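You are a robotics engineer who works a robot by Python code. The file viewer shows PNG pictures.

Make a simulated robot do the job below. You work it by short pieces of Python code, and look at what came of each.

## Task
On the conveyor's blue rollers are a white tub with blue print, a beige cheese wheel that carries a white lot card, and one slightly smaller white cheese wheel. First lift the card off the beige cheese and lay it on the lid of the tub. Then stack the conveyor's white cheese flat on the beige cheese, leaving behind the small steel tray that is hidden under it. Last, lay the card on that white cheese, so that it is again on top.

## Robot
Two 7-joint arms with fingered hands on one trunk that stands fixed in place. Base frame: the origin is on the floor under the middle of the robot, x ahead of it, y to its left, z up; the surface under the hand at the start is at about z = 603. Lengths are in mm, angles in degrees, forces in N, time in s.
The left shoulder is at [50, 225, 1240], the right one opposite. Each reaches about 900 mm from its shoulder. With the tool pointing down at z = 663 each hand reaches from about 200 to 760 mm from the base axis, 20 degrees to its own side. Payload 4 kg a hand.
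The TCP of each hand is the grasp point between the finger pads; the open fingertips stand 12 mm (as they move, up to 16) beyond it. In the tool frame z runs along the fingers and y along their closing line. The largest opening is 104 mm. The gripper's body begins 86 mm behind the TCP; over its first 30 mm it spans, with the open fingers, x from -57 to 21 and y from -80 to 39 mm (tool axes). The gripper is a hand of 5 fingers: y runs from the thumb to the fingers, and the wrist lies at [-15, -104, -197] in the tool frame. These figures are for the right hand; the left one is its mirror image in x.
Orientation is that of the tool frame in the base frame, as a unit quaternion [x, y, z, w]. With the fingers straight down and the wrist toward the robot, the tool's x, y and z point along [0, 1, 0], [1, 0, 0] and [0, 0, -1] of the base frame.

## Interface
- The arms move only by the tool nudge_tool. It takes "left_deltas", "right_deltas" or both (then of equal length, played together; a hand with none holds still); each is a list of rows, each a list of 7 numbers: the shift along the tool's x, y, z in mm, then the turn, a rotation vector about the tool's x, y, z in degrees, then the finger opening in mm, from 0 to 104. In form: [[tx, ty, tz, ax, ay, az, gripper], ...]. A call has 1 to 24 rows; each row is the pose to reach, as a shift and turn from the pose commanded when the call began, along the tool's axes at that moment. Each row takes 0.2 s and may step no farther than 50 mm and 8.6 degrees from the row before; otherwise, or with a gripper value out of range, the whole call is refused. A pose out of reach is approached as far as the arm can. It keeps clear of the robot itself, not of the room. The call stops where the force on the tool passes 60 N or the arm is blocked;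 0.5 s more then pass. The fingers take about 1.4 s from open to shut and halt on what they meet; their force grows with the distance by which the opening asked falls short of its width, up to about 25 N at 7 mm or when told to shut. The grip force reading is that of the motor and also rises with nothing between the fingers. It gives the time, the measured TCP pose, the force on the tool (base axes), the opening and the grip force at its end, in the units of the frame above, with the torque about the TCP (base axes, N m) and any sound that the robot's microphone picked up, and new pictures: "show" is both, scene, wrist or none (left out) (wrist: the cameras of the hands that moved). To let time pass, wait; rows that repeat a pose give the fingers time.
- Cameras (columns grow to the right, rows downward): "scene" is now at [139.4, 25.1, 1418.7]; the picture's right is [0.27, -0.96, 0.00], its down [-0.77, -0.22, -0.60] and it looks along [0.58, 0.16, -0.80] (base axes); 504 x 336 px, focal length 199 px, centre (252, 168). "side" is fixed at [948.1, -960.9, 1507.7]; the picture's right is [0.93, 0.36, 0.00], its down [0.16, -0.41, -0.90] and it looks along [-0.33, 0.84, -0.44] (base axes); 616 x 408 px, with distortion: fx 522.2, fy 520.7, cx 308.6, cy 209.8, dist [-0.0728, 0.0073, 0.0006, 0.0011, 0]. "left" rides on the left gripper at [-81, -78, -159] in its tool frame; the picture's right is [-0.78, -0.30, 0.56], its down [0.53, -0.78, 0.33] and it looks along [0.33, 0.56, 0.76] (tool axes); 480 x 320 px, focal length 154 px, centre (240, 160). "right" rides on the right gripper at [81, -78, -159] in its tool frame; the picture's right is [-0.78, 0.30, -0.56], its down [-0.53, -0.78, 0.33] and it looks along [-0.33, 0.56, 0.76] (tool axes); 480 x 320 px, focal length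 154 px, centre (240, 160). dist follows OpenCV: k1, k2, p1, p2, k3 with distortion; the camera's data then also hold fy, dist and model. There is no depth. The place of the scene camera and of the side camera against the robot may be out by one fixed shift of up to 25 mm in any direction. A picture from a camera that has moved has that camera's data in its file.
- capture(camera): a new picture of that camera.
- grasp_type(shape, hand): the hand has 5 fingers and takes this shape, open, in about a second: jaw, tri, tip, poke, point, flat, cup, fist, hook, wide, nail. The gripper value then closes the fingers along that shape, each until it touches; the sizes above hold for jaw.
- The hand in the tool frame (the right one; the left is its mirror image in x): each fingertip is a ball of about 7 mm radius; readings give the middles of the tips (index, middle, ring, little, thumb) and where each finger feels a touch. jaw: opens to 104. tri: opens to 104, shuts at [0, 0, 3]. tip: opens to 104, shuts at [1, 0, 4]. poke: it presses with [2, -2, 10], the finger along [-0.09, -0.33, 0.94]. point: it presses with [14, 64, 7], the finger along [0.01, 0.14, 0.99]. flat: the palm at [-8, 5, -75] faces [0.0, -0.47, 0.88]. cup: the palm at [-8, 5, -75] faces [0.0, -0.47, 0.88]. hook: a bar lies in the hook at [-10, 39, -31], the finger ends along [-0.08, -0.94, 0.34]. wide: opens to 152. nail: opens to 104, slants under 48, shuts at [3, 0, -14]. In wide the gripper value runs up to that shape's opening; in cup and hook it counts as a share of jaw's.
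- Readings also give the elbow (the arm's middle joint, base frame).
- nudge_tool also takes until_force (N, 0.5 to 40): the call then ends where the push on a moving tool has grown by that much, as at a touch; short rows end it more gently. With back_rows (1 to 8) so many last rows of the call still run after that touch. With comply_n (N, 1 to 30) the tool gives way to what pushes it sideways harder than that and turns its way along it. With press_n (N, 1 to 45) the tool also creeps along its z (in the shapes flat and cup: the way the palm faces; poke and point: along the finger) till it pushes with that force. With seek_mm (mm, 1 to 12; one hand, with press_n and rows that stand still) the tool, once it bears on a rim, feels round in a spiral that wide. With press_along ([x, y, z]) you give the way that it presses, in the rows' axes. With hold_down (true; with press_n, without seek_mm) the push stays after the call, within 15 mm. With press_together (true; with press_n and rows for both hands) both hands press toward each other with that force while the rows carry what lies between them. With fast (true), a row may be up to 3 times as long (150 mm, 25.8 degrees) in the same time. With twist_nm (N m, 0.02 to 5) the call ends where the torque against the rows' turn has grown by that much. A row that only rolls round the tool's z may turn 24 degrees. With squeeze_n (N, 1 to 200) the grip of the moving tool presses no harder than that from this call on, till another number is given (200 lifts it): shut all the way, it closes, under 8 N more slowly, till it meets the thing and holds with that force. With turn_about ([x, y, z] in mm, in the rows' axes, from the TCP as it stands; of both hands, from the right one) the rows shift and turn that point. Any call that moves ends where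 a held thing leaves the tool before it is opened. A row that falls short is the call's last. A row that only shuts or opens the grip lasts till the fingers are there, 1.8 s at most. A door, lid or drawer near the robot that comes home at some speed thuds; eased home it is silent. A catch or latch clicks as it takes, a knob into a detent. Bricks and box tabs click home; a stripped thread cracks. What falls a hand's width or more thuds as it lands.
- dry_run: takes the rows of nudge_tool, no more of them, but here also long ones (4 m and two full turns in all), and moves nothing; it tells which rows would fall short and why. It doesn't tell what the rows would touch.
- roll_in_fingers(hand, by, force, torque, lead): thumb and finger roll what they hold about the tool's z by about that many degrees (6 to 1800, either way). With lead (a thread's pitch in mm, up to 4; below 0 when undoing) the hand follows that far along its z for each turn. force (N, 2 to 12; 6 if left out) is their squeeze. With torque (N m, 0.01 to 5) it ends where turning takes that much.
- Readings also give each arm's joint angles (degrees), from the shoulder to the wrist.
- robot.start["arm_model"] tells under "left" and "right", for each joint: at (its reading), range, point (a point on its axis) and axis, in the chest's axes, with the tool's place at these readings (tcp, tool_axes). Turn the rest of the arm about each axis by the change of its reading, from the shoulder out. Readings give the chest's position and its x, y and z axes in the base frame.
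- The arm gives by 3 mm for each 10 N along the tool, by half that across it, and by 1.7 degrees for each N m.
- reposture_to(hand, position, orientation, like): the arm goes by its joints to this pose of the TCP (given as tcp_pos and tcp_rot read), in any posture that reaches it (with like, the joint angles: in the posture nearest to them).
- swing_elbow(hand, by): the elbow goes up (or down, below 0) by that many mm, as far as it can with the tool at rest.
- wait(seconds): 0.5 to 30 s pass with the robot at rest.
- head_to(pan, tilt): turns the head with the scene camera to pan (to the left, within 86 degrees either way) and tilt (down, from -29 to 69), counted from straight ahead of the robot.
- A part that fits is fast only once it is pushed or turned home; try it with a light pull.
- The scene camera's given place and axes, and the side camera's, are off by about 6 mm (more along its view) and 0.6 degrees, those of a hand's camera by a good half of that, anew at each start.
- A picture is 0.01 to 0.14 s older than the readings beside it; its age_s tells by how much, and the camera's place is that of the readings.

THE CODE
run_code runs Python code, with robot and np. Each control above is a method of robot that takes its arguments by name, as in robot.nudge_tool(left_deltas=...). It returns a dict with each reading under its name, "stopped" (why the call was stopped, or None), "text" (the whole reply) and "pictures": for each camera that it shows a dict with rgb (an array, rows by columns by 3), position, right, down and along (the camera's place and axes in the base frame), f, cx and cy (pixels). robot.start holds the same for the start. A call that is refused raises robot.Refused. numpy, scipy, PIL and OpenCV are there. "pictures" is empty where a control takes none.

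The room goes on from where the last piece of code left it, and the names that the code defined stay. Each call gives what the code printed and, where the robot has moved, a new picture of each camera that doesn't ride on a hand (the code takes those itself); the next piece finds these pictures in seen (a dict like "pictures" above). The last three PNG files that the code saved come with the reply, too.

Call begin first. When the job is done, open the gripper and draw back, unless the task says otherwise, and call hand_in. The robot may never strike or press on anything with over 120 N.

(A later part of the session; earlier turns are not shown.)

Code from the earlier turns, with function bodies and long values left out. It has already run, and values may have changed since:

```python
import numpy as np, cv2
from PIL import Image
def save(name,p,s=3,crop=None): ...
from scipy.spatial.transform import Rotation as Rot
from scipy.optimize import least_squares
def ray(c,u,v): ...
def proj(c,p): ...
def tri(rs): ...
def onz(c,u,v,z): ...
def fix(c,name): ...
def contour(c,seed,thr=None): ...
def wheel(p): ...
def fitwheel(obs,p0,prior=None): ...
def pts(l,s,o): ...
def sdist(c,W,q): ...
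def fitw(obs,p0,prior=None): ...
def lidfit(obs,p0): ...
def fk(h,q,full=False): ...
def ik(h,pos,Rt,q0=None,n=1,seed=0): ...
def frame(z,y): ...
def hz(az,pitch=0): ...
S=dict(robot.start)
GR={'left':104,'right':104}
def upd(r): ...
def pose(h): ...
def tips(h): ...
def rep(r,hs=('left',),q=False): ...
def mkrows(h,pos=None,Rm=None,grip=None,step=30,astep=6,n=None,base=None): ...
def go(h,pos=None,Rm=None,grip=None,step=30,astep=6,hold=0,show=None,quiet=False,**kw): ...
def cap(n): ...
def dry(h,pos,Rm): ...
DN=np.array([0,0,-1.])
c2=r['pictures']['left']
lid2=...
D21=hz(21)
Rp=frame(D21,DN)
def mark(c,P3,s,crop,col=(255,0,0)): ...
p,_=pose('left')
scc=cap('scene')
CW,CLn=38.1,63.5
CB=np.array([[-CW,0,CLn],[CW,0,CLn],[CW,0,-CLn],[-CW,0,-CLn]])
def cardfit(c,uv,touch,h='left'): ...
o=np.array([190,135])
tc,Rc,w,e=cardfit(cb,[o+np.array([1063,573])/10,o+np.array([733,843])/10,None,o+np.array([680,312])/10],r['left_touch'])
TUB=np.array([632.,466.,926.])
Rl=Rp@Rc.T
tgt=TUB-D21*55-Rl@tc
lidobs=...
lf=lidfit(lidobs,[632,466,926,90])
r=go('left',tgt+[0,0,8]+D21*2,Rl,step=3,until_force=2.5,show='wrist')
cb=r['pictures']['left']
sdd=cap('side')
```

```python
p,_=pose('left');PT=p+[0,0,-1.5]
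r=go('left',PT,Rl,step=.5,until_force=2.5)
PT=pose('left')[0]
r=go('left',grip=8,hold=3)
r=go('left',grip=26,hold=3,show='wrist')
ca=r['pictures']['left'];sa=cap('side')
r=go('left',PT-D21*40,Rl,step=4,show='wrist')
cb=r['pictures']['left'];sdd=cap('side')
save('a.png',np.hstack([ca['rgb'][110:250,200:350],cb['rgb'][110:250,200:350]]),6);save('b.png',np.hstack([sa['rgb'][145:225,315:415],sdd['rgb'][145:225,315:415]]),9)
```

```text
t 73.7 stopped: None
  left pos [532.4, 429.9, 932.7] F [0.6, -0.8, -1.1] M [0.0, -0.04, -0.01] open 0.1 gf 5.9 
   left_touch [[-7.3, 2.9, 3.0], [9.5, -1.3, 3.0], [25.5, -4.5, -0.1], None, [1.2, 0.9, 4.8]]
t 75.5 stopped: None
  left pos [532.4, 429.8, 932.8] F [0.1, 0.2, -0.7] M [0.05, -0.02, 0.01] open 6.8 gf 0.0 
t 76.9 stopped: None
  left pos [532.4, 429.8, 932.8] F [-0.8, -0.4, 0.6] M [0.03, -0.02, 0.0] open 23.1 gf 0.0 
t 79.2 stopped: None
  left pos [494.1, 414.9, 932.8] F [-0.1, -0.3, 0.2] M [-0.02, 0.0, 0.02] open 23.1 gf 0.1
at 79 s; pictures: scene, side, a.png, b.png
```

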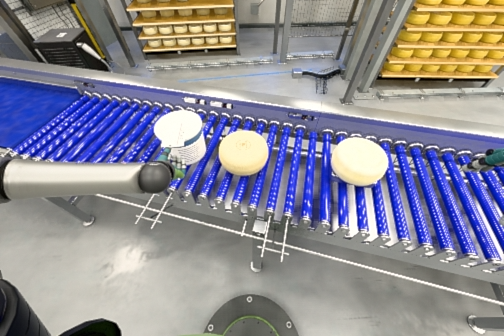

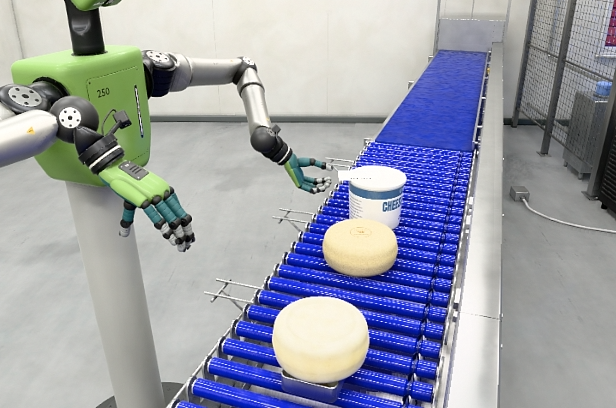

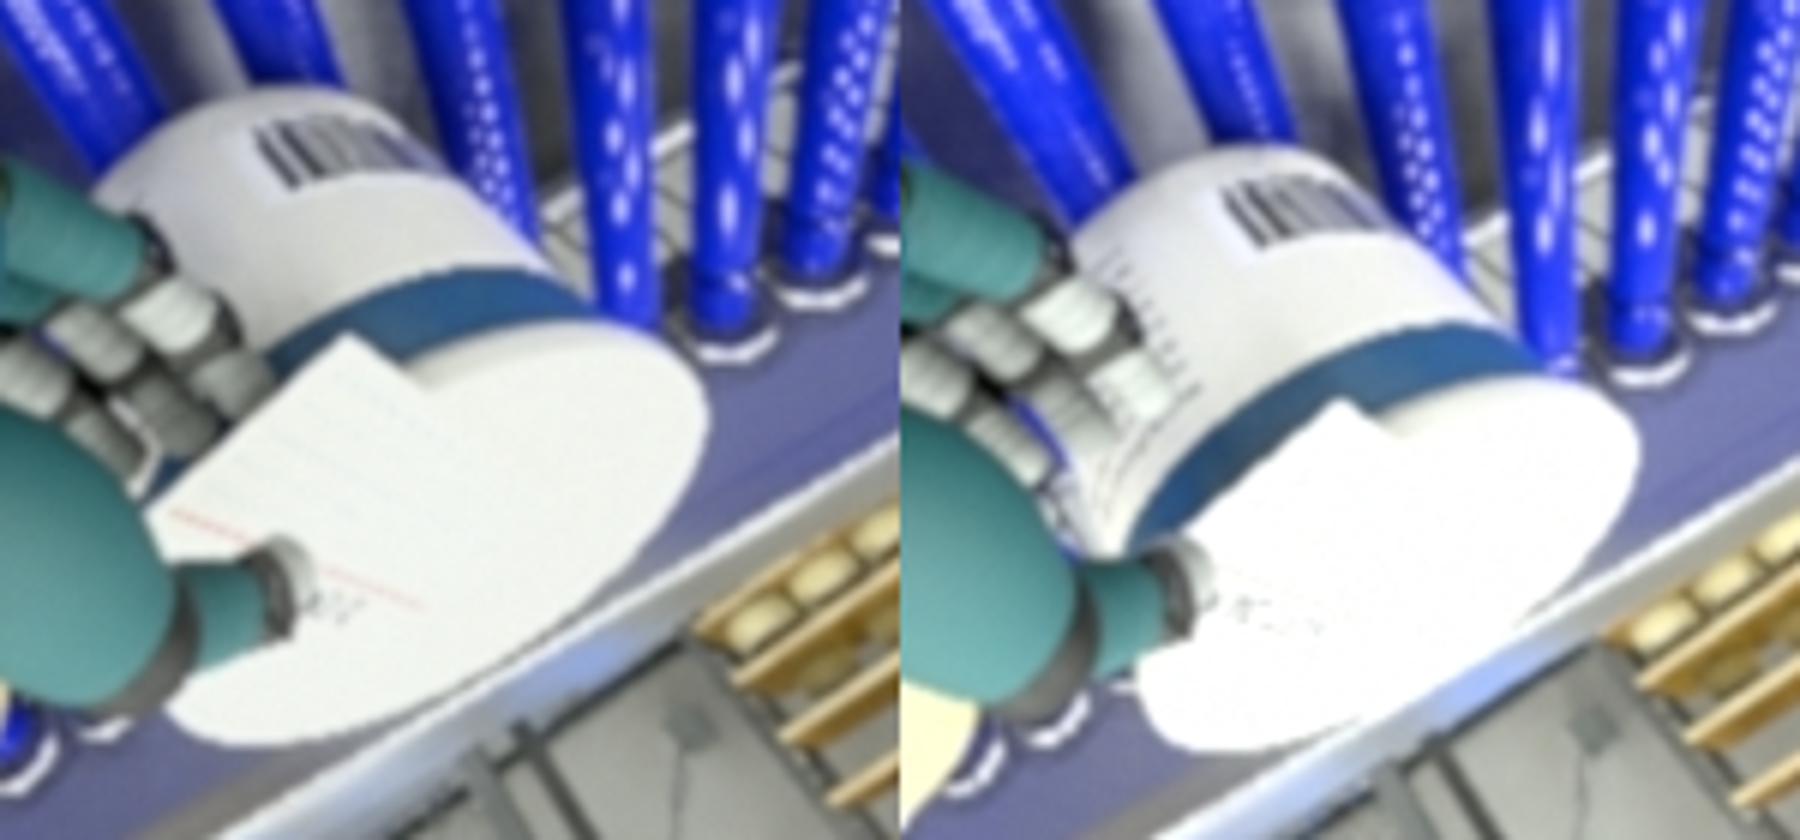

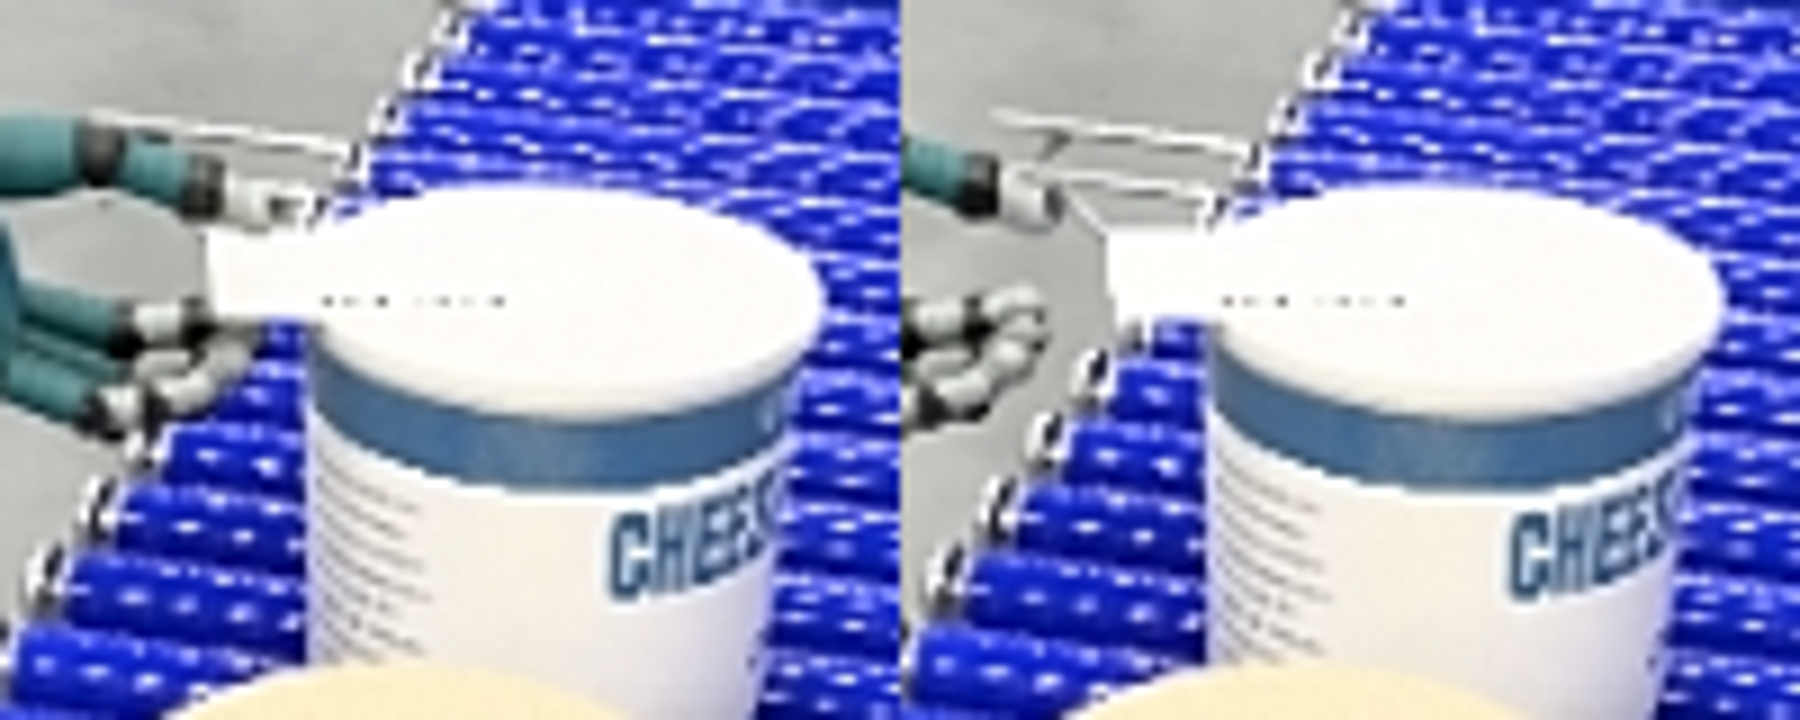

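```python
r=go('left',grip=0,hold=4,squeeze_n=3)
r=go('left',PT-D21*22+[0,0,-0.5],Rl,step=4)
r=go('left',PT-D21*0+[0,0,-0.5],Rl,step=1.2,until_force=2.5,show='wrist')
ca=r['pictures']['left'];sa=cap('side')
save('a.png',ca,6,(200,110,350,250));save('b.png',sa,9,(315,145,415,225))
```

```text
t 81.0 stopped: None
  left pos [494.5, 414.9, 933.0] F [-0.1, -0.8, -0.4] M [-0.02, -0.01, -0.05] open 0.0 gf 2.4 
t 82.5 stopped: None
  left pos [512.3, 421.6, 933.6] F [-0.7, -0.6, 0.2] M [0.02, 0.03, -0.03] open 0.0 gf 2.9 
t 86.8 stopped: None
  left pos [531.8, 431.3, 930.8] F [1.2, -0.3, 0.5] M [-0.03, 0.01, -0.01] open 0.0 gf 3.4
at 87 s; pictures: scene, side, a.png, b.png
```

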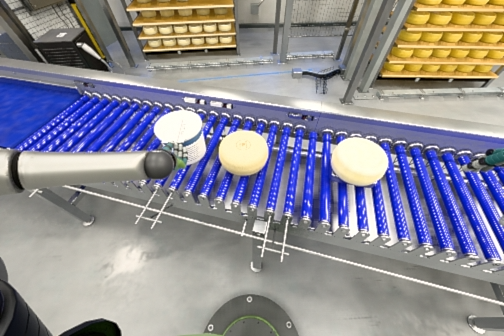

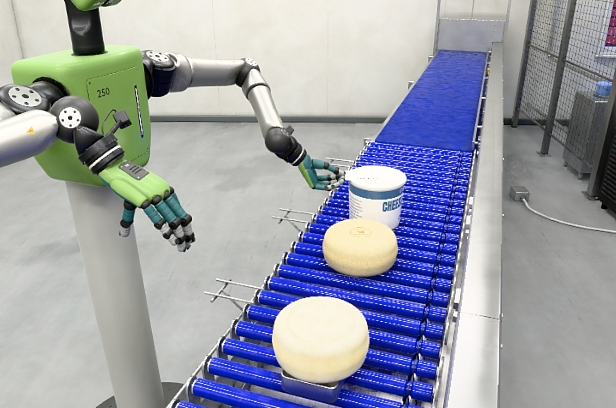

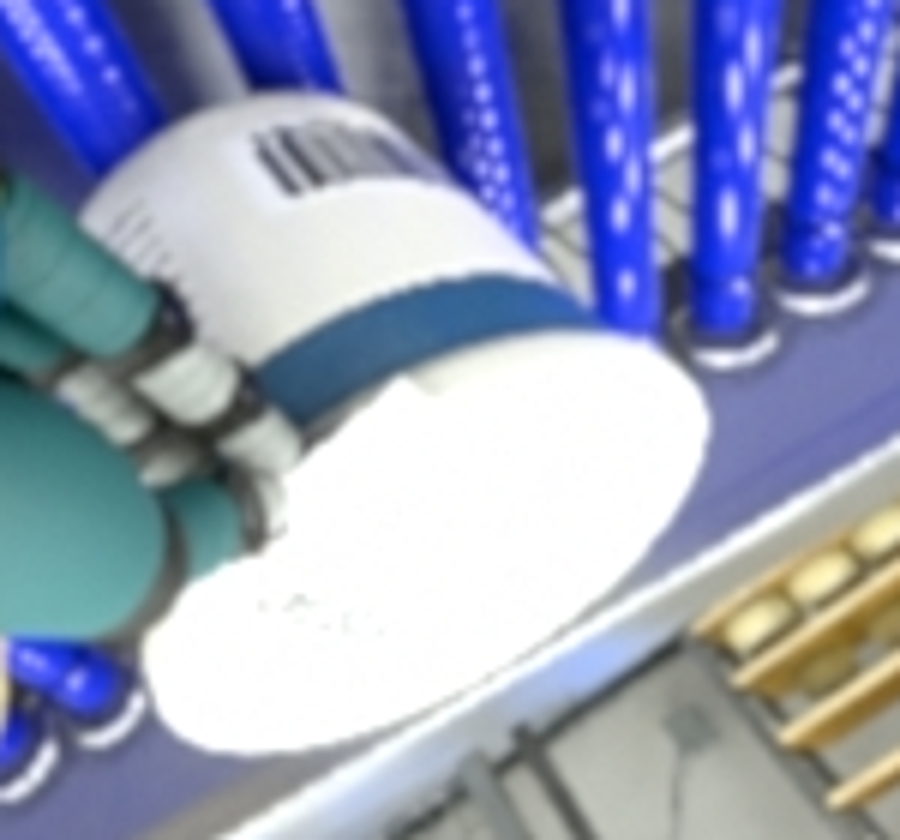

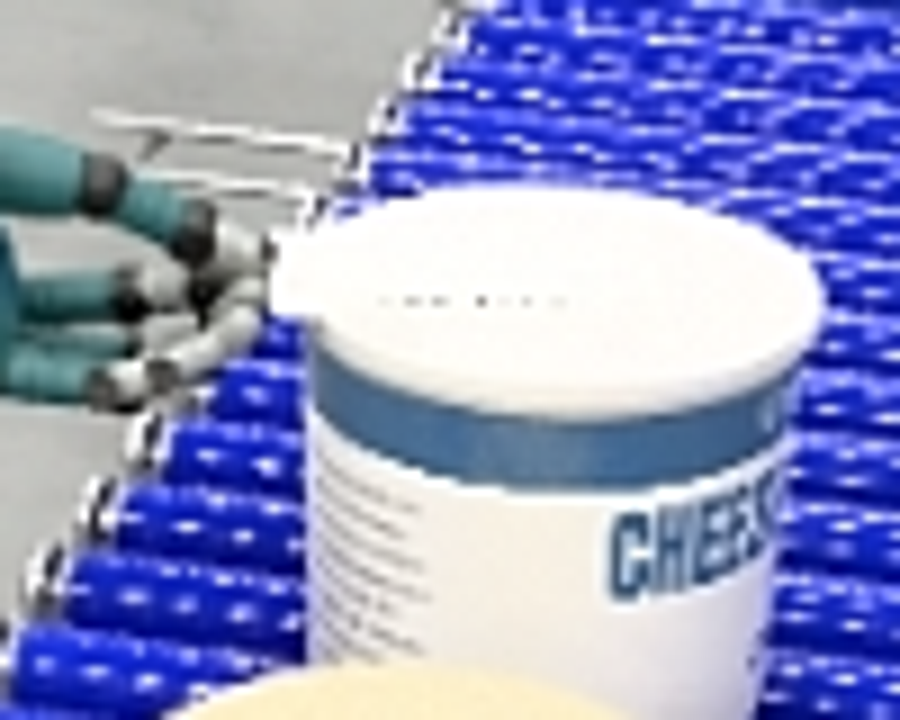

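```python
r=go('left',PT-D21*45,Rl,step=4)
r=go('left',PT-D21*45+[0,-60,110],Rl,step=25,grip=104,squeeze_n=200,show='wrist')
save('a.png',r['pictures']['left'],3)
AX=np.array([0,.883,.469]);NX=np.array([0,-.469,.883])
def han(h): 
    T=np.array(S[h+'_fingertips']);return np.c_[T[:,0],T@AX,T@NX].round(0).tolist()
ims=[]
for sh in('flat','cup'):
    r=upd(robot.grasp_type(shape=sh,hand='right'));r=upd(robot.wait(seconds=1))
    print(sh,'open',S['right_opening'],han('right'));ims.append(cap('side')['rgb'][130:280,70:230])
    for g in(80,50,104):
        r=go('right',grip=g,hold=3,quiet=True);print(sh,g,S['right_opening'],han('right'))
        if g!=104: ims.append(cap('side')['rgb'][130:280,70:230])
save('b.png',np.vstack([np.hstack(ims[:3]),np.hstack(ims[3:])]),4)
```

```text
t 91.9 stopped: None
  left pos [490.9, 413.2, 933.3] F [-0.6, 0.2, 0.3] M [-0.02, -0.02, -0.02] open 0.0 gf 3.1 
t 93.5 stopped: None
  left pos [491.0, 354.9, 1041.3] F [0.3, 0.8, -0.5] M [0.01, 0.0, 0.0] open 94.9 gf 0.1 
flat open 0.0 [[11.0, 73.0, -61.0], [-11.0, 84.0, -67.0], [-33.0, 74.0, -66.0], [-54.0, 49.0, -64.0], [41.0, 28.0, -68.0]]
flat 80 0.0 [[11.0, 73.0, -61.0], [-11.0, 84.0, -67.0], [-33.0, 74.0, -66.0], [-54.0, 49.0, -64.0], [41.0, 28.0, -68.0]]
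flat 50 0.0 [[11.0, 73.0, -61.0], [-11.0, 84.0, -67.0], [-33.0, 74.0, -66.0], [-54.0, 49.0, -64.0], [41.0, 28.0, -68.0]]
flat 104 0.0 [[11.0, 73.0, -61.0], [-11.0, 84.0, -67.0], [-33.0, 74.0, -66.0], [-54.0, 49.0, -64.0], [41.0, 28.0, -68.0]]
cup open 59.8 [[18.0, 74.0, -72.0], [-10.0, 84.0, -67.0], [-38.0, 75.0, -68.0], [-64.0, 50.0, -71.0], [55.0, 20.0, -50.0]]
cup 80 50.1 [[18.0, 72.0, -62.0], [-10.0, 85.0, -61.0], [-38.0, 73.0, -61.0], [-63.0, 47.0, -62.0], [54.0, 19.0, -49.0]]
cup 50 32.8 [[17.0, 69.0, -50.0], [-10.0, 80.0, -48.0], [-36.0, 70.0, -50.0], [-60.0, 44.0, -51.0], [54.0, 19.0, -49.0]]
cup 104 60.0 [[19.0, 74.0, -71.0], [-10.0, 87.0, -72.0], [-38.0, 76.0, -72.0], [-64.0, 48.0, -66.0], [54.0, 19.0, -49.0]]
at 123 s; pictures: scene, side, a.png, b.png
```

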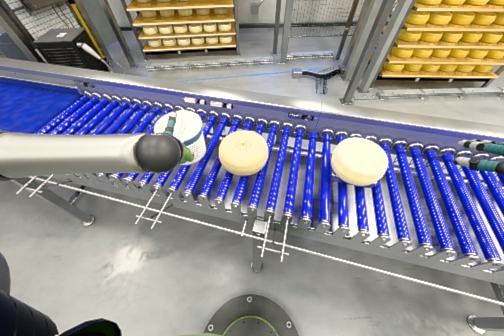

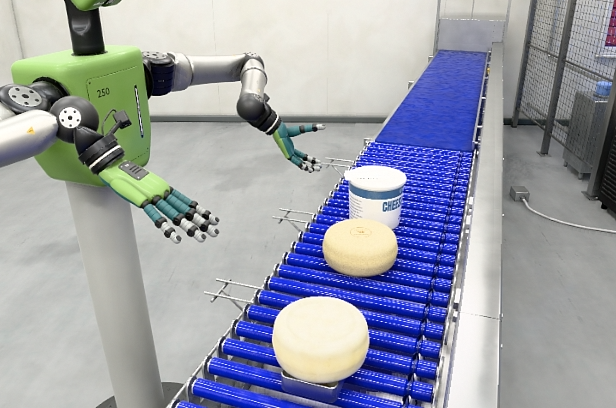

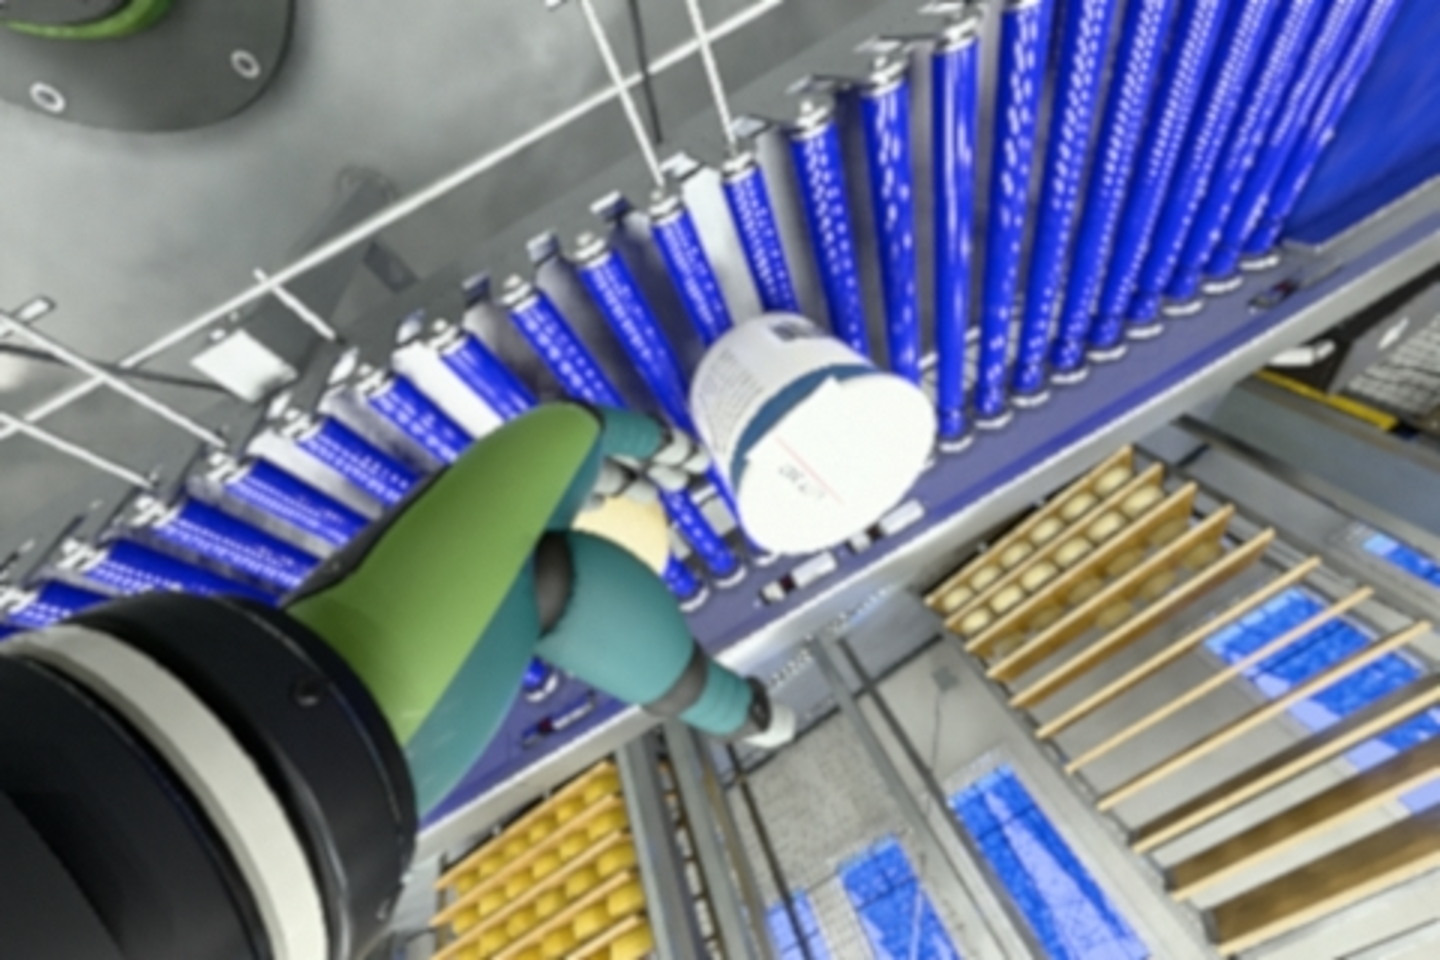

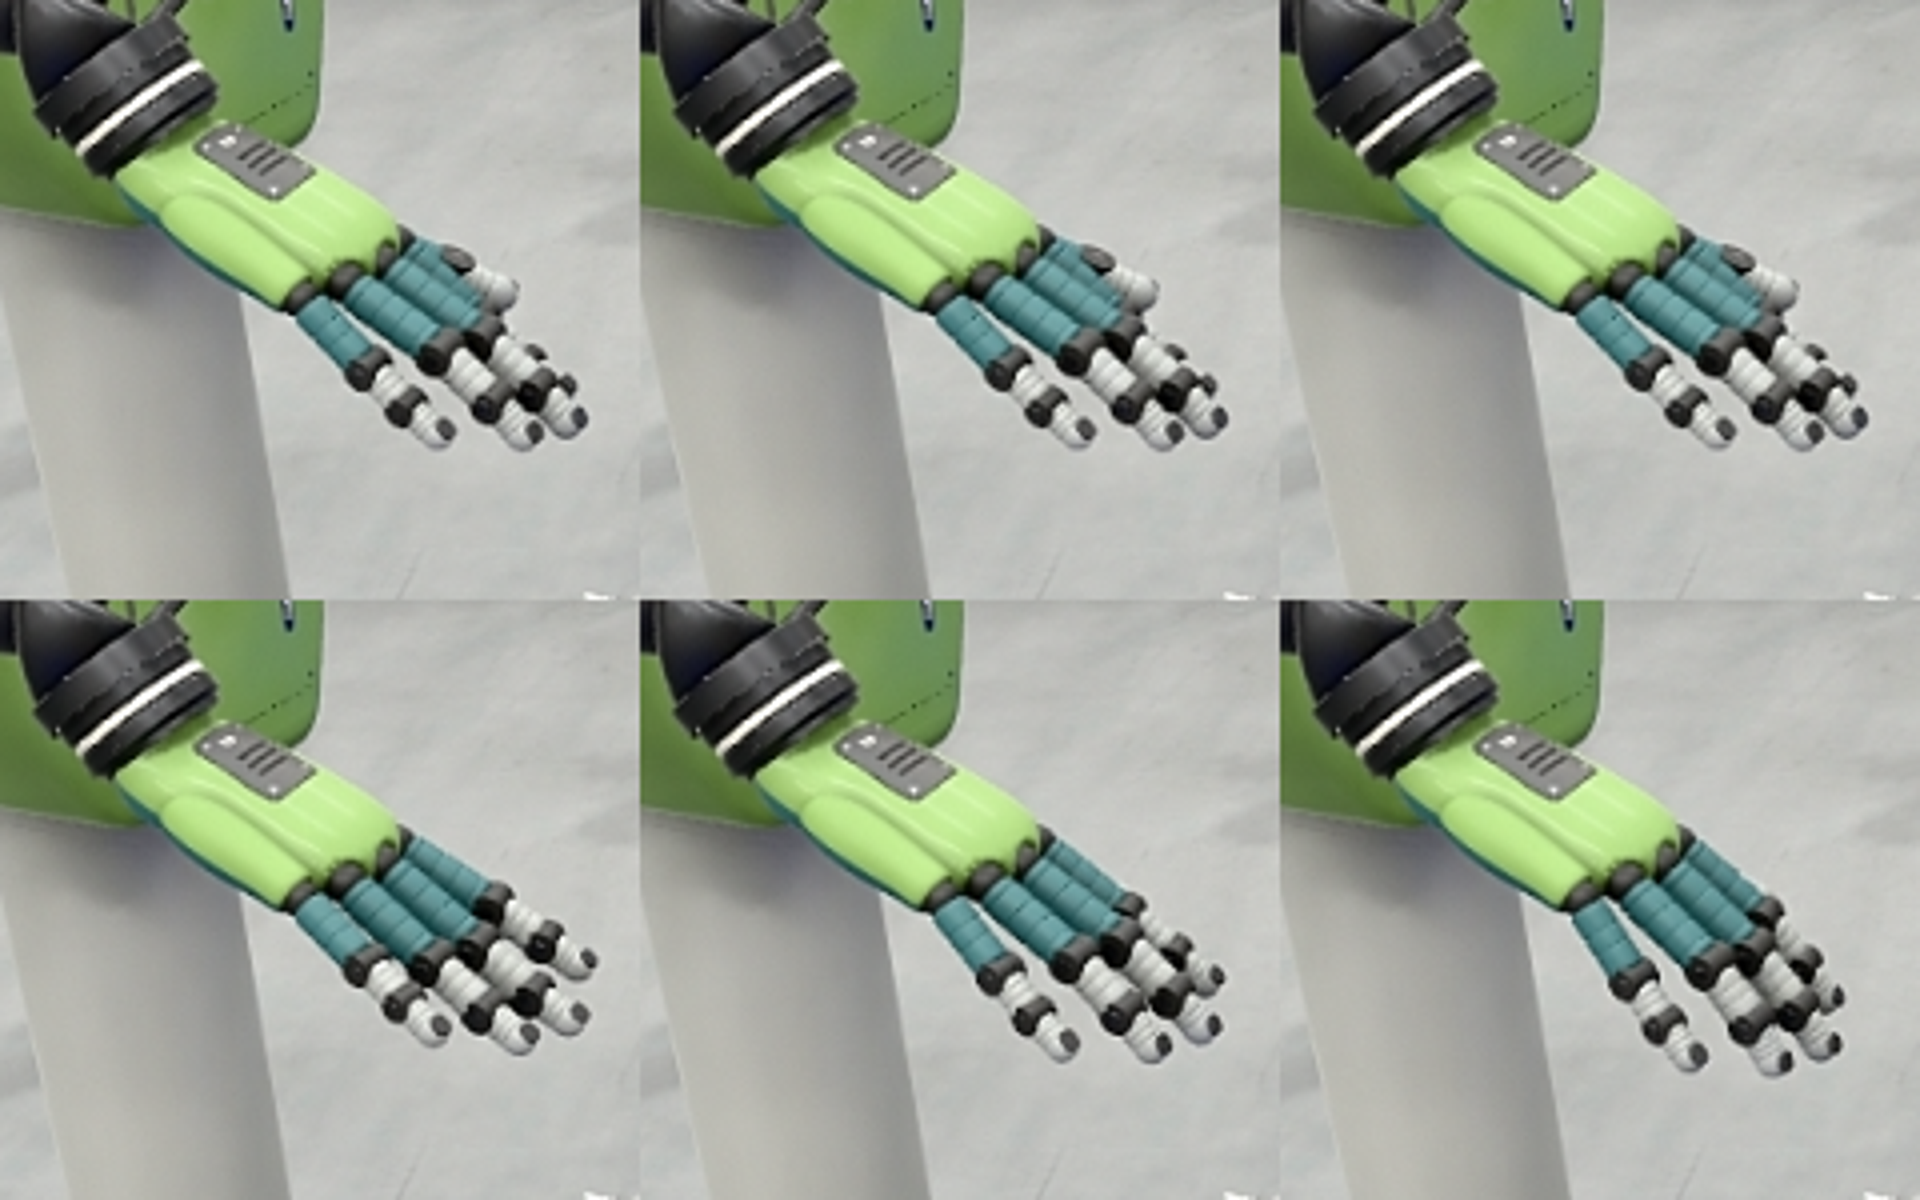

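```python
r=upd(robot.grasp_type(shape='flat',hand='right'))
def palmR(h,az,pitch,toe=0,roll=0):
    s=1 if h=='right' else -1
    n=s*hz(az+90+s*toe);f=hz(az+s*toe)
    n=n*np.cos(np.radians(roll))+np.array([0,0,1.])*np.sin(np.radians(roll))
    up=np.cross(f,n)*s
    a=f*np.cos(np.radians(pitch))-up*np.sin(np.radians(pitch))
    B=np.c_[np.cross(a,n),a,n];T=np.c_[[1,0,0],AX/np.linalg.norm(AX),NX/np.linalg.norm(NX)]
    return B@T.T
def cpt(h,xc,ac,nc): return np.array([xc*(1 if h=='right' else -1),0,0])+AX*ac+NX*nc
def grasp_pose(h,C,az,pitch,rad,xc=-22,ac=15,nc=-66,**k):
    Rm=palmR(h,az,pitch,**k);s=1 if h=='right' else -1
    return np.array(C)-s*hz(az+90)*rad-Rm@cpt(h,xc,ac,nc),Rm
WC=np.array([703,-208,860.]);DC=np.array([655,216,910.])
for az in(0,15):
  for pitch in(25,40):
    print('az',az,'pitch',pitch)
    for h,q in(('left',[60,20,-80,70,0,-50,0]),('right',[50,40,-60,90,20,-50,0])):
        for C in(WC,WC+[0,0,90],(WC+DC)/2+[0,0,65],DC):
            p,Rm=grasp_pose(h,C,az,pitch,92)
            e,q=ik(h,p,Rm,q0=q)[0];J=fk(h,q,True)[2]
            print('  ',h,e,q,'elbow',J[3],'wrist',J[6])
```

```text
az 0 pitch 25
   left 0.0 [ 32.4 -16.4 -27.8  54.5  -8.6 -23.4 112.9] elbow [244.2 116.9 968.3] wrist [570.1 -80.1 929.8]
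   left 0.0 [ 34.3 -16.  -28.4  67.9  -4.8 -38.1 110.4] elbow [253.1 119.2 974. ] wrist [ 570.1  -80.1 1019.8]
   left 0.0 [ 25.   10.2 -22.5  93.   23.1 -44.6  97.6] elbow [213.6 279.4 934.4] wrist [ 546.1  131.9 1019.8]
   left 0.0 [ 15.6  30.3  -8.4  90.1  61.9 -39.   69.3] elbow [151.4 399.  952.7] wrist [522.1 343.9 979.8]
   right 0.0 [ 23.3  25.1 -12.4  72.7  69.6 -34.1  55. ] elbow [ 194.5 -369.6  954.7] wrist [ 570.  -336.   929.7]
   right 0.0 [ 25.8  28.  -10.4  84.2  59.3 -43.1  71.4] elbow [ 203.4 -386.1  968.6] wrist [ 570.  -336.  1019.7]
   right 0.0 [ 25.    8.8 -22.4  92.7  21.8 -44.9  97.5] elbow [ 213.9 -271.   933.1] wrist [ 546.  -124.  1019.7]
   right 0.0 [ 29.2 -10.3 -39.5  73.7 -11.  -37.8 124.7] elbow [ 230.8 -149.8  948.7] wrist [522.   88.  979.7]
az 0 pitch 40
   left 0.0 [ 43.7  -9.9 -43.8  52.5  11.1 -38.3 124. ] elbow [ 297.4  151.  1002.2] wrist [592.7 -80.1 961.8]
   left 0.0 [ 47.2  -8.6 -42.3  64.   13.2 -51.6 124.4] elbow [ 313.2  159.2 1017.2] wrist [ 592.7  -80.1 1051.8]
   left 0.0 [ 34.4  14.3 -28.4  90.   30.4 -59.2 108.2] elbow [258.  302.2 968. ] wrist [ 568.7  131.9 1051.8]
   left 0.0 [ 23.   31.6 -11.   88.2  57.  -55.5  82.8] elbow [186.2 404.9 971.3] wrist [ 544.7  343.9 1011.8]
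   right 0.0 [ 28.9  21.9  -8.2  71.1  55.2 -52.8  69.7] elbow [ 225.2 -352.9  964.1] wrist [ 592.6 -336.   961.8]
   right 0.0 [ 32.8  24.7  -7.9  80.7  52.4 -62.5  80. ] elbow [ 240.  -368.9  982.3] wrist [ 592.6 -336.  1051.8]
   right 0.0 [ 34.4  13.1 -28.4  89.7  29.2 -59.4 108.4] elbow [ 258.8 -294.9  966.6] wrist [ 568.6 -124.  1051.8]
   right 0.0 [ 44.8  -2.5 -55.5  71.7  11.1 -50.8 138.7] elbow [ 304.4 -193.3 1000.1] wrist [ 544.6   88.  1011.8]
az 15 pitch 25
   left 0.0 [ 32.7 -17.5 -38.8  54.1 -41.4 -36.2 156.6] elbow [242.2 107.8 970.7] wrist [ 541.6 -118.8  929.8]
   left 0.0 [ 35.  -16.8 -38.8  67.5 -29.6 -47.9 143.5] elbow [253.4 112.  977.3] wrist [ 541.6 -118.8 1019.8]
   left 0.0 [ 24.4  10.5 -31.6  97.7  -5.4 -50.3 129.3] elbow [209.1 278.5 931.8] wrist [ 517.6   93.2 1019.8]
   left 0.0 [ 14.   37.9 -21.8  99.7  21.  -32.  122.2] elbow [136.5 434.3 972.1] wrist [493.5 305.2 979.8]
   right 0.0 [ 32.9  22.7  -8.4  55.8  85.7 -51.3  28.1] elbow [ 243.5 -357.4  978.8] wrist [ 607.7 -366.   929.7]
   right 0.0 [ 34.4  27.3  -9.8  69.   80.1 -54.5  45. ] elbow [ 243.4 -382.7  993.2] wrist [ 607.7 -366.  1019.7]
   right 0.0 [ 31.2  12.4 -21.7  83.2  50.9 -45.8  71.8] elbow [ 244.3 -293.1  955.7] wrist [ 583.7 -154.  1019.7]
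   right 0.0 [ 33.6  -7.6 -35.5  68.7  23.5 -33.3  90.6] elbow [ 255.1 -167.1  961.1] wrist [559.7  58.  979.7]
az 15 pitch 40
   left 0.0 [  80.7  -11.1 -127.    54.8   30.7  -39.4 -148.7] elbow [ 384.6  141.9 1173.2] wrist [ 563.4 -113.   961.8]
   left 0.0 [  90.9   -6.9 -121.4   65.9   38.4  -44.6 -154.8] elbow [ 396.2  166.3 1234.7] wrist [ 563.4 -113.  1051.8]
   left 0.0 [  95.2   26.  -124.    95.8   21.5  -42.4 -150. ] elbow [ 372.   363.7 1257.9] wrist [ 539.4   99.  1051.8]
   left 0.0 [  91.5   54.4 -126.4   98.2    5.5  -23.3 -153.9] elbow [ 267.5  500.3 1233.9] wrist [ 515.4  311.  1011.8]
   right 0.0 [ 39.1  22.9 -11.5  54.2  71.5 -60.5  46.5] elbow [ 270.  -357.7 1000.8] wrist [ 629.5 -360.2  961.8]
   right 0.0 [ 41.7  26.5 -12.   65.4  69.  -67.3  59. ] elbow [ 275.1 -377.3 1017.8] wrist [ 629.5 -360.2 1051.8]
   right 0.0 [ 39.8  14.5 -27.4  79.5  50.1 -59.   85.5] elbow [ 282.7 -303.4  989.1] wrist [ 605.5 -148.2 1051.8]
   right 0.0 [ 47.9  -1.2 -52.4  65.   34.9 -43.5 110.7] elbow [ 318.4 -202.  1014.8] wrist [ 581.5   63.8 1011.8]
at 126 s; pictures: scene, side
```

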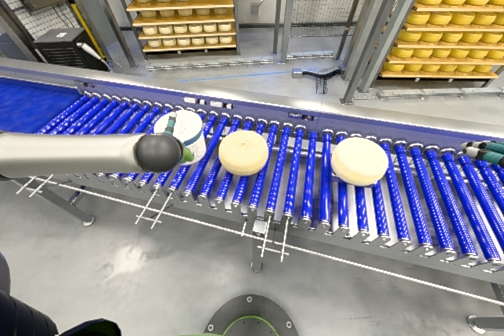

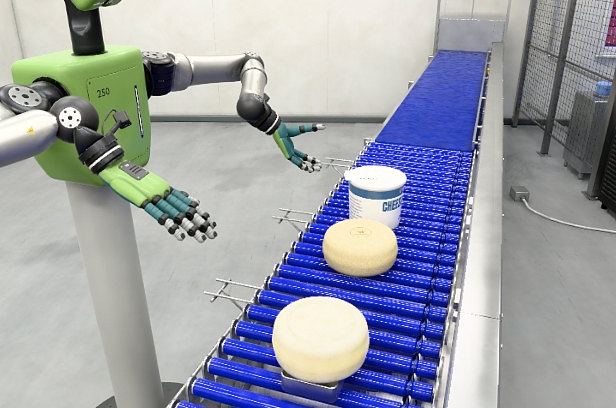

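```python
GR['right']=104
r=go('left',[520,200,1040],Rp)
def repo(h,p,Rm,like):
    e,q=ik(h,np.array(p,float),Rm,q0=like)[0];print('ik',e,q)
    r=upd(robot.reposture_to(hand=h,position=list(map(float,p)),orientation=list(map(float,Rot.from_matrix(Rm).as_quat())),like=list(map(float,q))));rep(r,(h,),q=True);return r
r=repo('left',[560,150,1060],frame(DN,hz(0)),[52,35,-46,116,29,-111,69])
r=upd(robot.grasp_type(shape='flat',hand='left'))
PITCH=55
for h,q in(('left',[60,0,-60,60,20,-60,130]),('right',[40,25,-20,75,50,-65,80])):
    for C in(WC+[0,0,130],WC,WC+[0,0,90],(WC+DC)/2+[0,0,65],DC):
        p,Rm=grasp_pose(h,C,0,PITCH,92,xc=-33,ac=70,nc=-60)
        e,q=ik(h,p,Rm,q0=q)[0];J=fk(h,q,True)[2]
        print('  ',h,e,q,'elbow',J[3],'wrist',J[6])
    p,Rm=grasp_pose(h,WC+[0,0,130],0,PITCH,135,xc=-33,ac=70,nc=-60);dry(h,p,Rm)
```

```text
t 129.6 stopped: None
  left pos [521.0, 200.7, 1038.1] F [0.2, 0.2, -0.1] M [-0.02, 0.04, 0.0] open 94.9 gf 0.0 
ik 0.0 [  56.8   33.8  -44.6  112.8   38.4 -100.8   50.1]
t 132.8 stopped: None
  left pos [558.9, 149.6, 1060.5] F [0.1, 0.1, 0.8] M [-0.02, 0.0, -0.04] open 94.9 gf 0.0 q [59.8, 36.1, -48.7, 112.7, 41.1, -98.5, 53.0]
   left 0.0 [ 63.4  -4.3 -49.3  66.6  36.5 -71.3 133.2] elbow [ 367.5  183.4 1096. ] wrist [ 600.3  -74.1 1168.2]
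   left 0.0 [ 54.1  -4.4 -53.2  59.2  32.5 -56.9 130.7] elbow [ 339.2  181.9 1045.6] wrist [ 600.3  -74.1 1038.2]
   left 0.0 [ 60.2  -4.  -50.7  65.4  35.1 -67.2 132.8] elbow [ 359.   185.4 1078. ] wrist [ 600.3  -74.1 1128.2]
   left 0.0 [ 47.9  21.1 -36.7  90.8  45.7 -75.3 121.2] elbow [ 306.7  339.7 1029.8] wrist [ 576.3  137.9 1128.2]
   left 0.0 [ 33.6  39.1 -18.   90.3  62.7 -72.7  97.8] elbow [ 218.7  441.  1020.9] wrist [ 552.3  349.9 1088.2]
every row is in reach
left fingertips at the last pose, as now bent (base frame): [[741.0, -73.0, 1012.0], [729.0, -72.0, 991.0], [706.0, -74.0, 987.0], [675.0, -69.0, 993.0], [743.0, -68.0, 1070.0]]
   right 0.0 [ 46.9  30.8 -14.3  81.8  57.4 -84.4  96.1] elbow [ 285.5 -399.8 1047. ] wrist [ 600.2 -342.  1168.2]
   right 0.0 [ 36.4  28.  -14.2  75.3  55.4 -71.2  87. ] elbow [ 251.  -384.9 1000.8] wrist [ 600.2 -342.  1038.2]
   right 0.0 [ 43.   30.  -13.9  80.7  56.4 -80.6  93.6] elbow [ 273.3 -395.8 1029.8] wrist [ 600.2 -342.  1128.2]
   right 0.0 [ 46.1  17.5 -33.   90.5  42.3 -77.8 119.2] elbow [ 305.1 -319.6 1018.1] wrist [ 576.2 -130.  1128.2]
   right 0.0 [ 55.9   0.2 -58.7  75.4  32.9 -66.2 142.2] elbow [ 346.2 -209.4 1052. ] wrist [ 552.2   82.  1088.2]
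every row is in reach
right fingertips at the last pose, as now bent (base frame): [[742.0, -349.0, 1010.0], [729.0, -350.0, 988.0], [705.0, -350.0, 984.0], [674.0, -350.0, 991.0], [739.0, -351.0, 1064.0]]
at 134 s; pictures: scene, side
```

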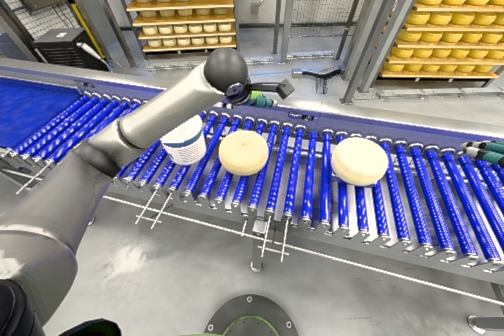

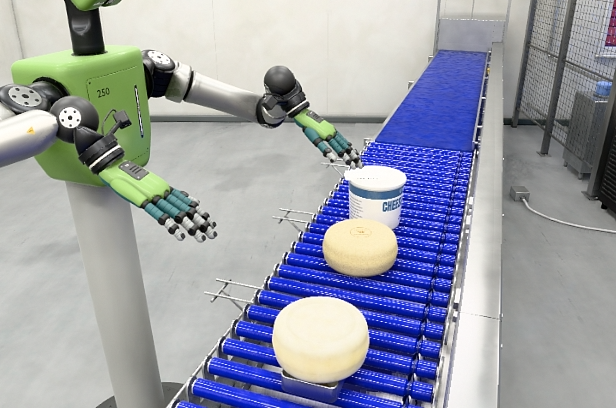

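```python
def gp(h,C,rad,**k): return grasp_pose(h,C,0,PITCH,rad,xc=-33,ac=70,nc=-60,**k)
WV=[]
for h in('right','left'):
    p,Rm=gp(h,WC+[0,0,130],140);r=go(h,p,Rm,step=25,astep=5,hold=1);print(S[h+'_joint angles'])
a=cap('left');b=cap('right');WV.append((a,b))
save('a.png',a,3);save('b.png',b,3)
```

```text
t 138.4 stopped: None
  right pos [690.6, -287.0, 1063.3] F [0.4, -0.2, 0.8] M [-0.02, 0.01, 0.04] open 95.8 gf 0.0 
[57.4, 49.3, -41.5, 77.6, 80.7, -67.4, 96.8]
t 142.6 stopped: None
  left pos [691.5, -129.2, 1065.1] F [-0.7, 0.0, -0.4] M [-0.01, -0.01, -0.01] open 95.8 gf 0.1 
[58.3, -1.4, -41.2, 72.6, 33.9, -76.0, 126.8]
at 143 s; pictures: scene, side, a.png, b.png
```

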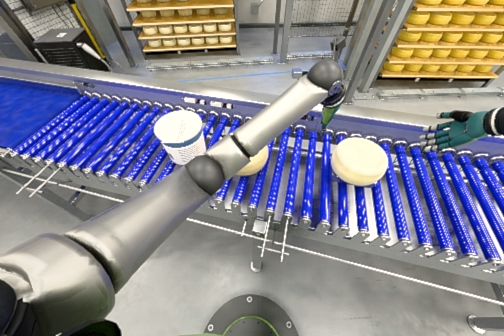

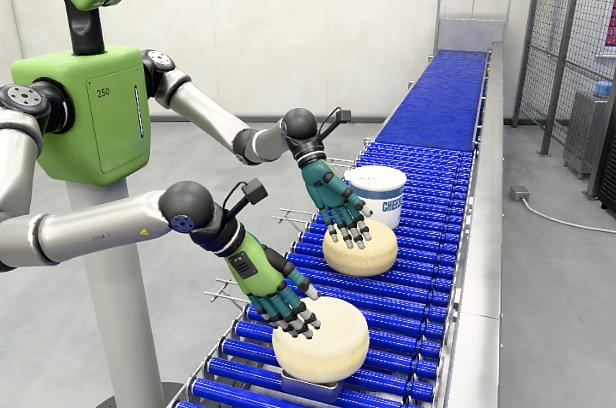

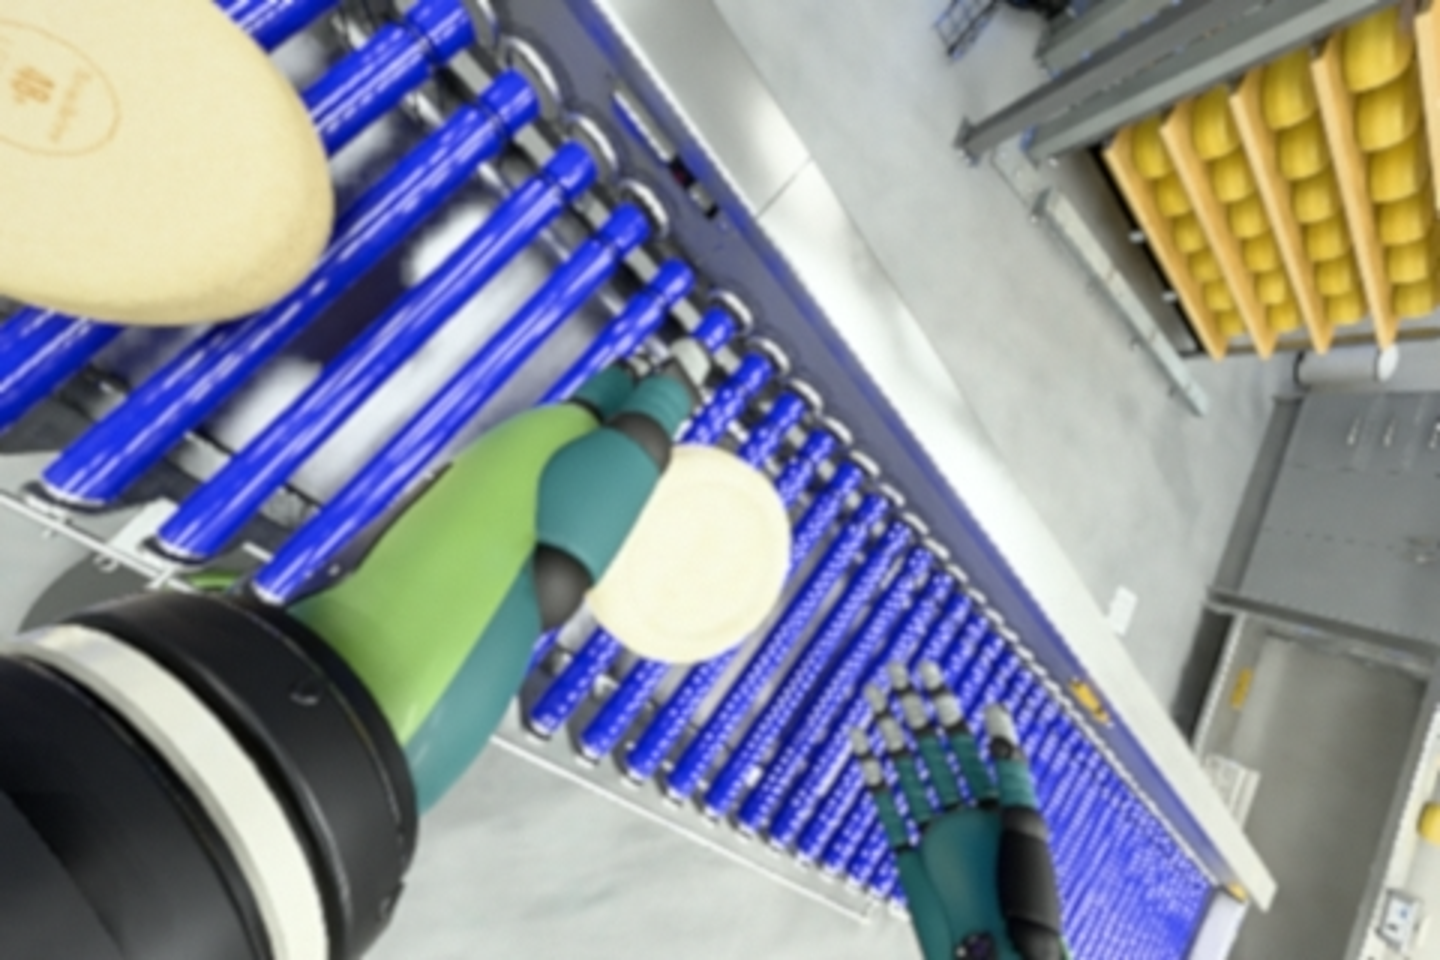

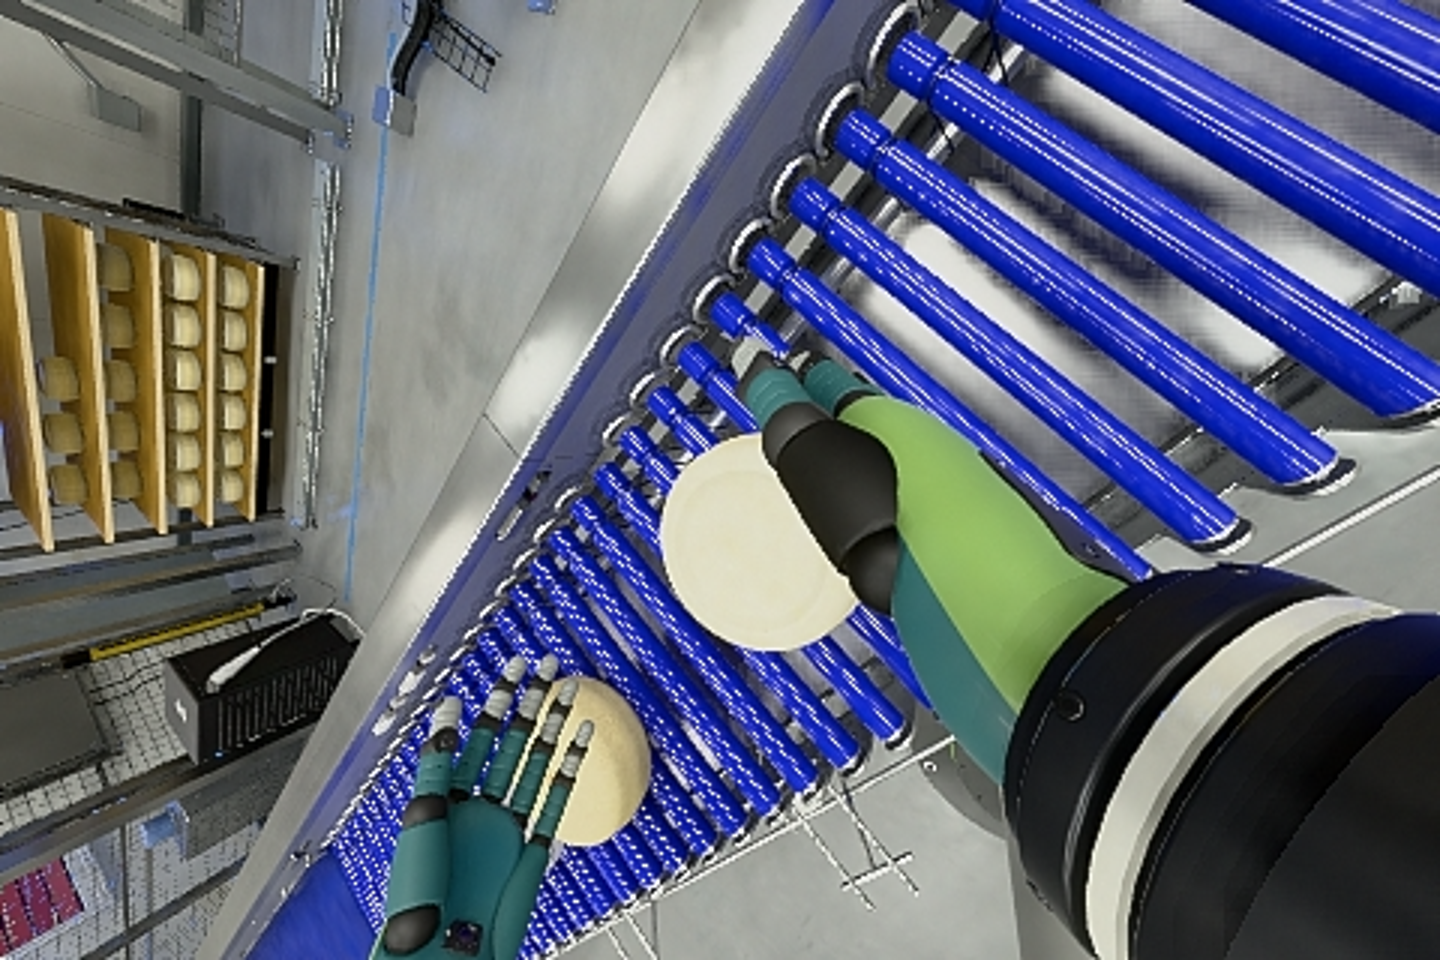

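```python
TL,TR=tips('left'),tips('right');sd1=cap('side');sc1=cap('scene')
T2=np.vstack([TL,TR])
Image.fromarray(mark(fix(sd1,'side'),T2,8,np.array((250,195,390,350)))).save('a.png')
Image.fromarray(np.hstack([mark(a,T2,6,np.array((185,105,360,270))),mark(b,T2,6,np.array((130,105,305,270)))])).save('b.png')
print(proj(fix(sd1,'side'),T2));print(proj(a,T2));print(proj(b,T2))
```

```text
[[363.9 231.3]
 [357.5 240.7]
 [346.4 240.3]
 [331.2 233.8]
 [363.8 206.7]
 [310.8 317.4]
 [302.  328.1]
 [288.7 326.3]
 [269.8 318.2]
 [308.2 288. ]]
[[217.9 122.2]
 [208.5 129.3]
 [198.3 140.2]
 [183.3 156.1]
 [230.5 119. ]
 [309.5 221.7]
 [298.6 222.3]
 [291.1 229.2]
 [285.8 243. ]
 [332.6 237.2]]
[[170.1 222.5]
 [181.5 221.6]
 [188.2 229. ]
 [193.7 243.4]
 [147.2 237.5]
 [260.6 122.2]
 [272.1 128.5]
 [282.2 140. ]
 [296.7 155. ]
 [248.  119. ]]
at 143 s; pictures: a.png
```

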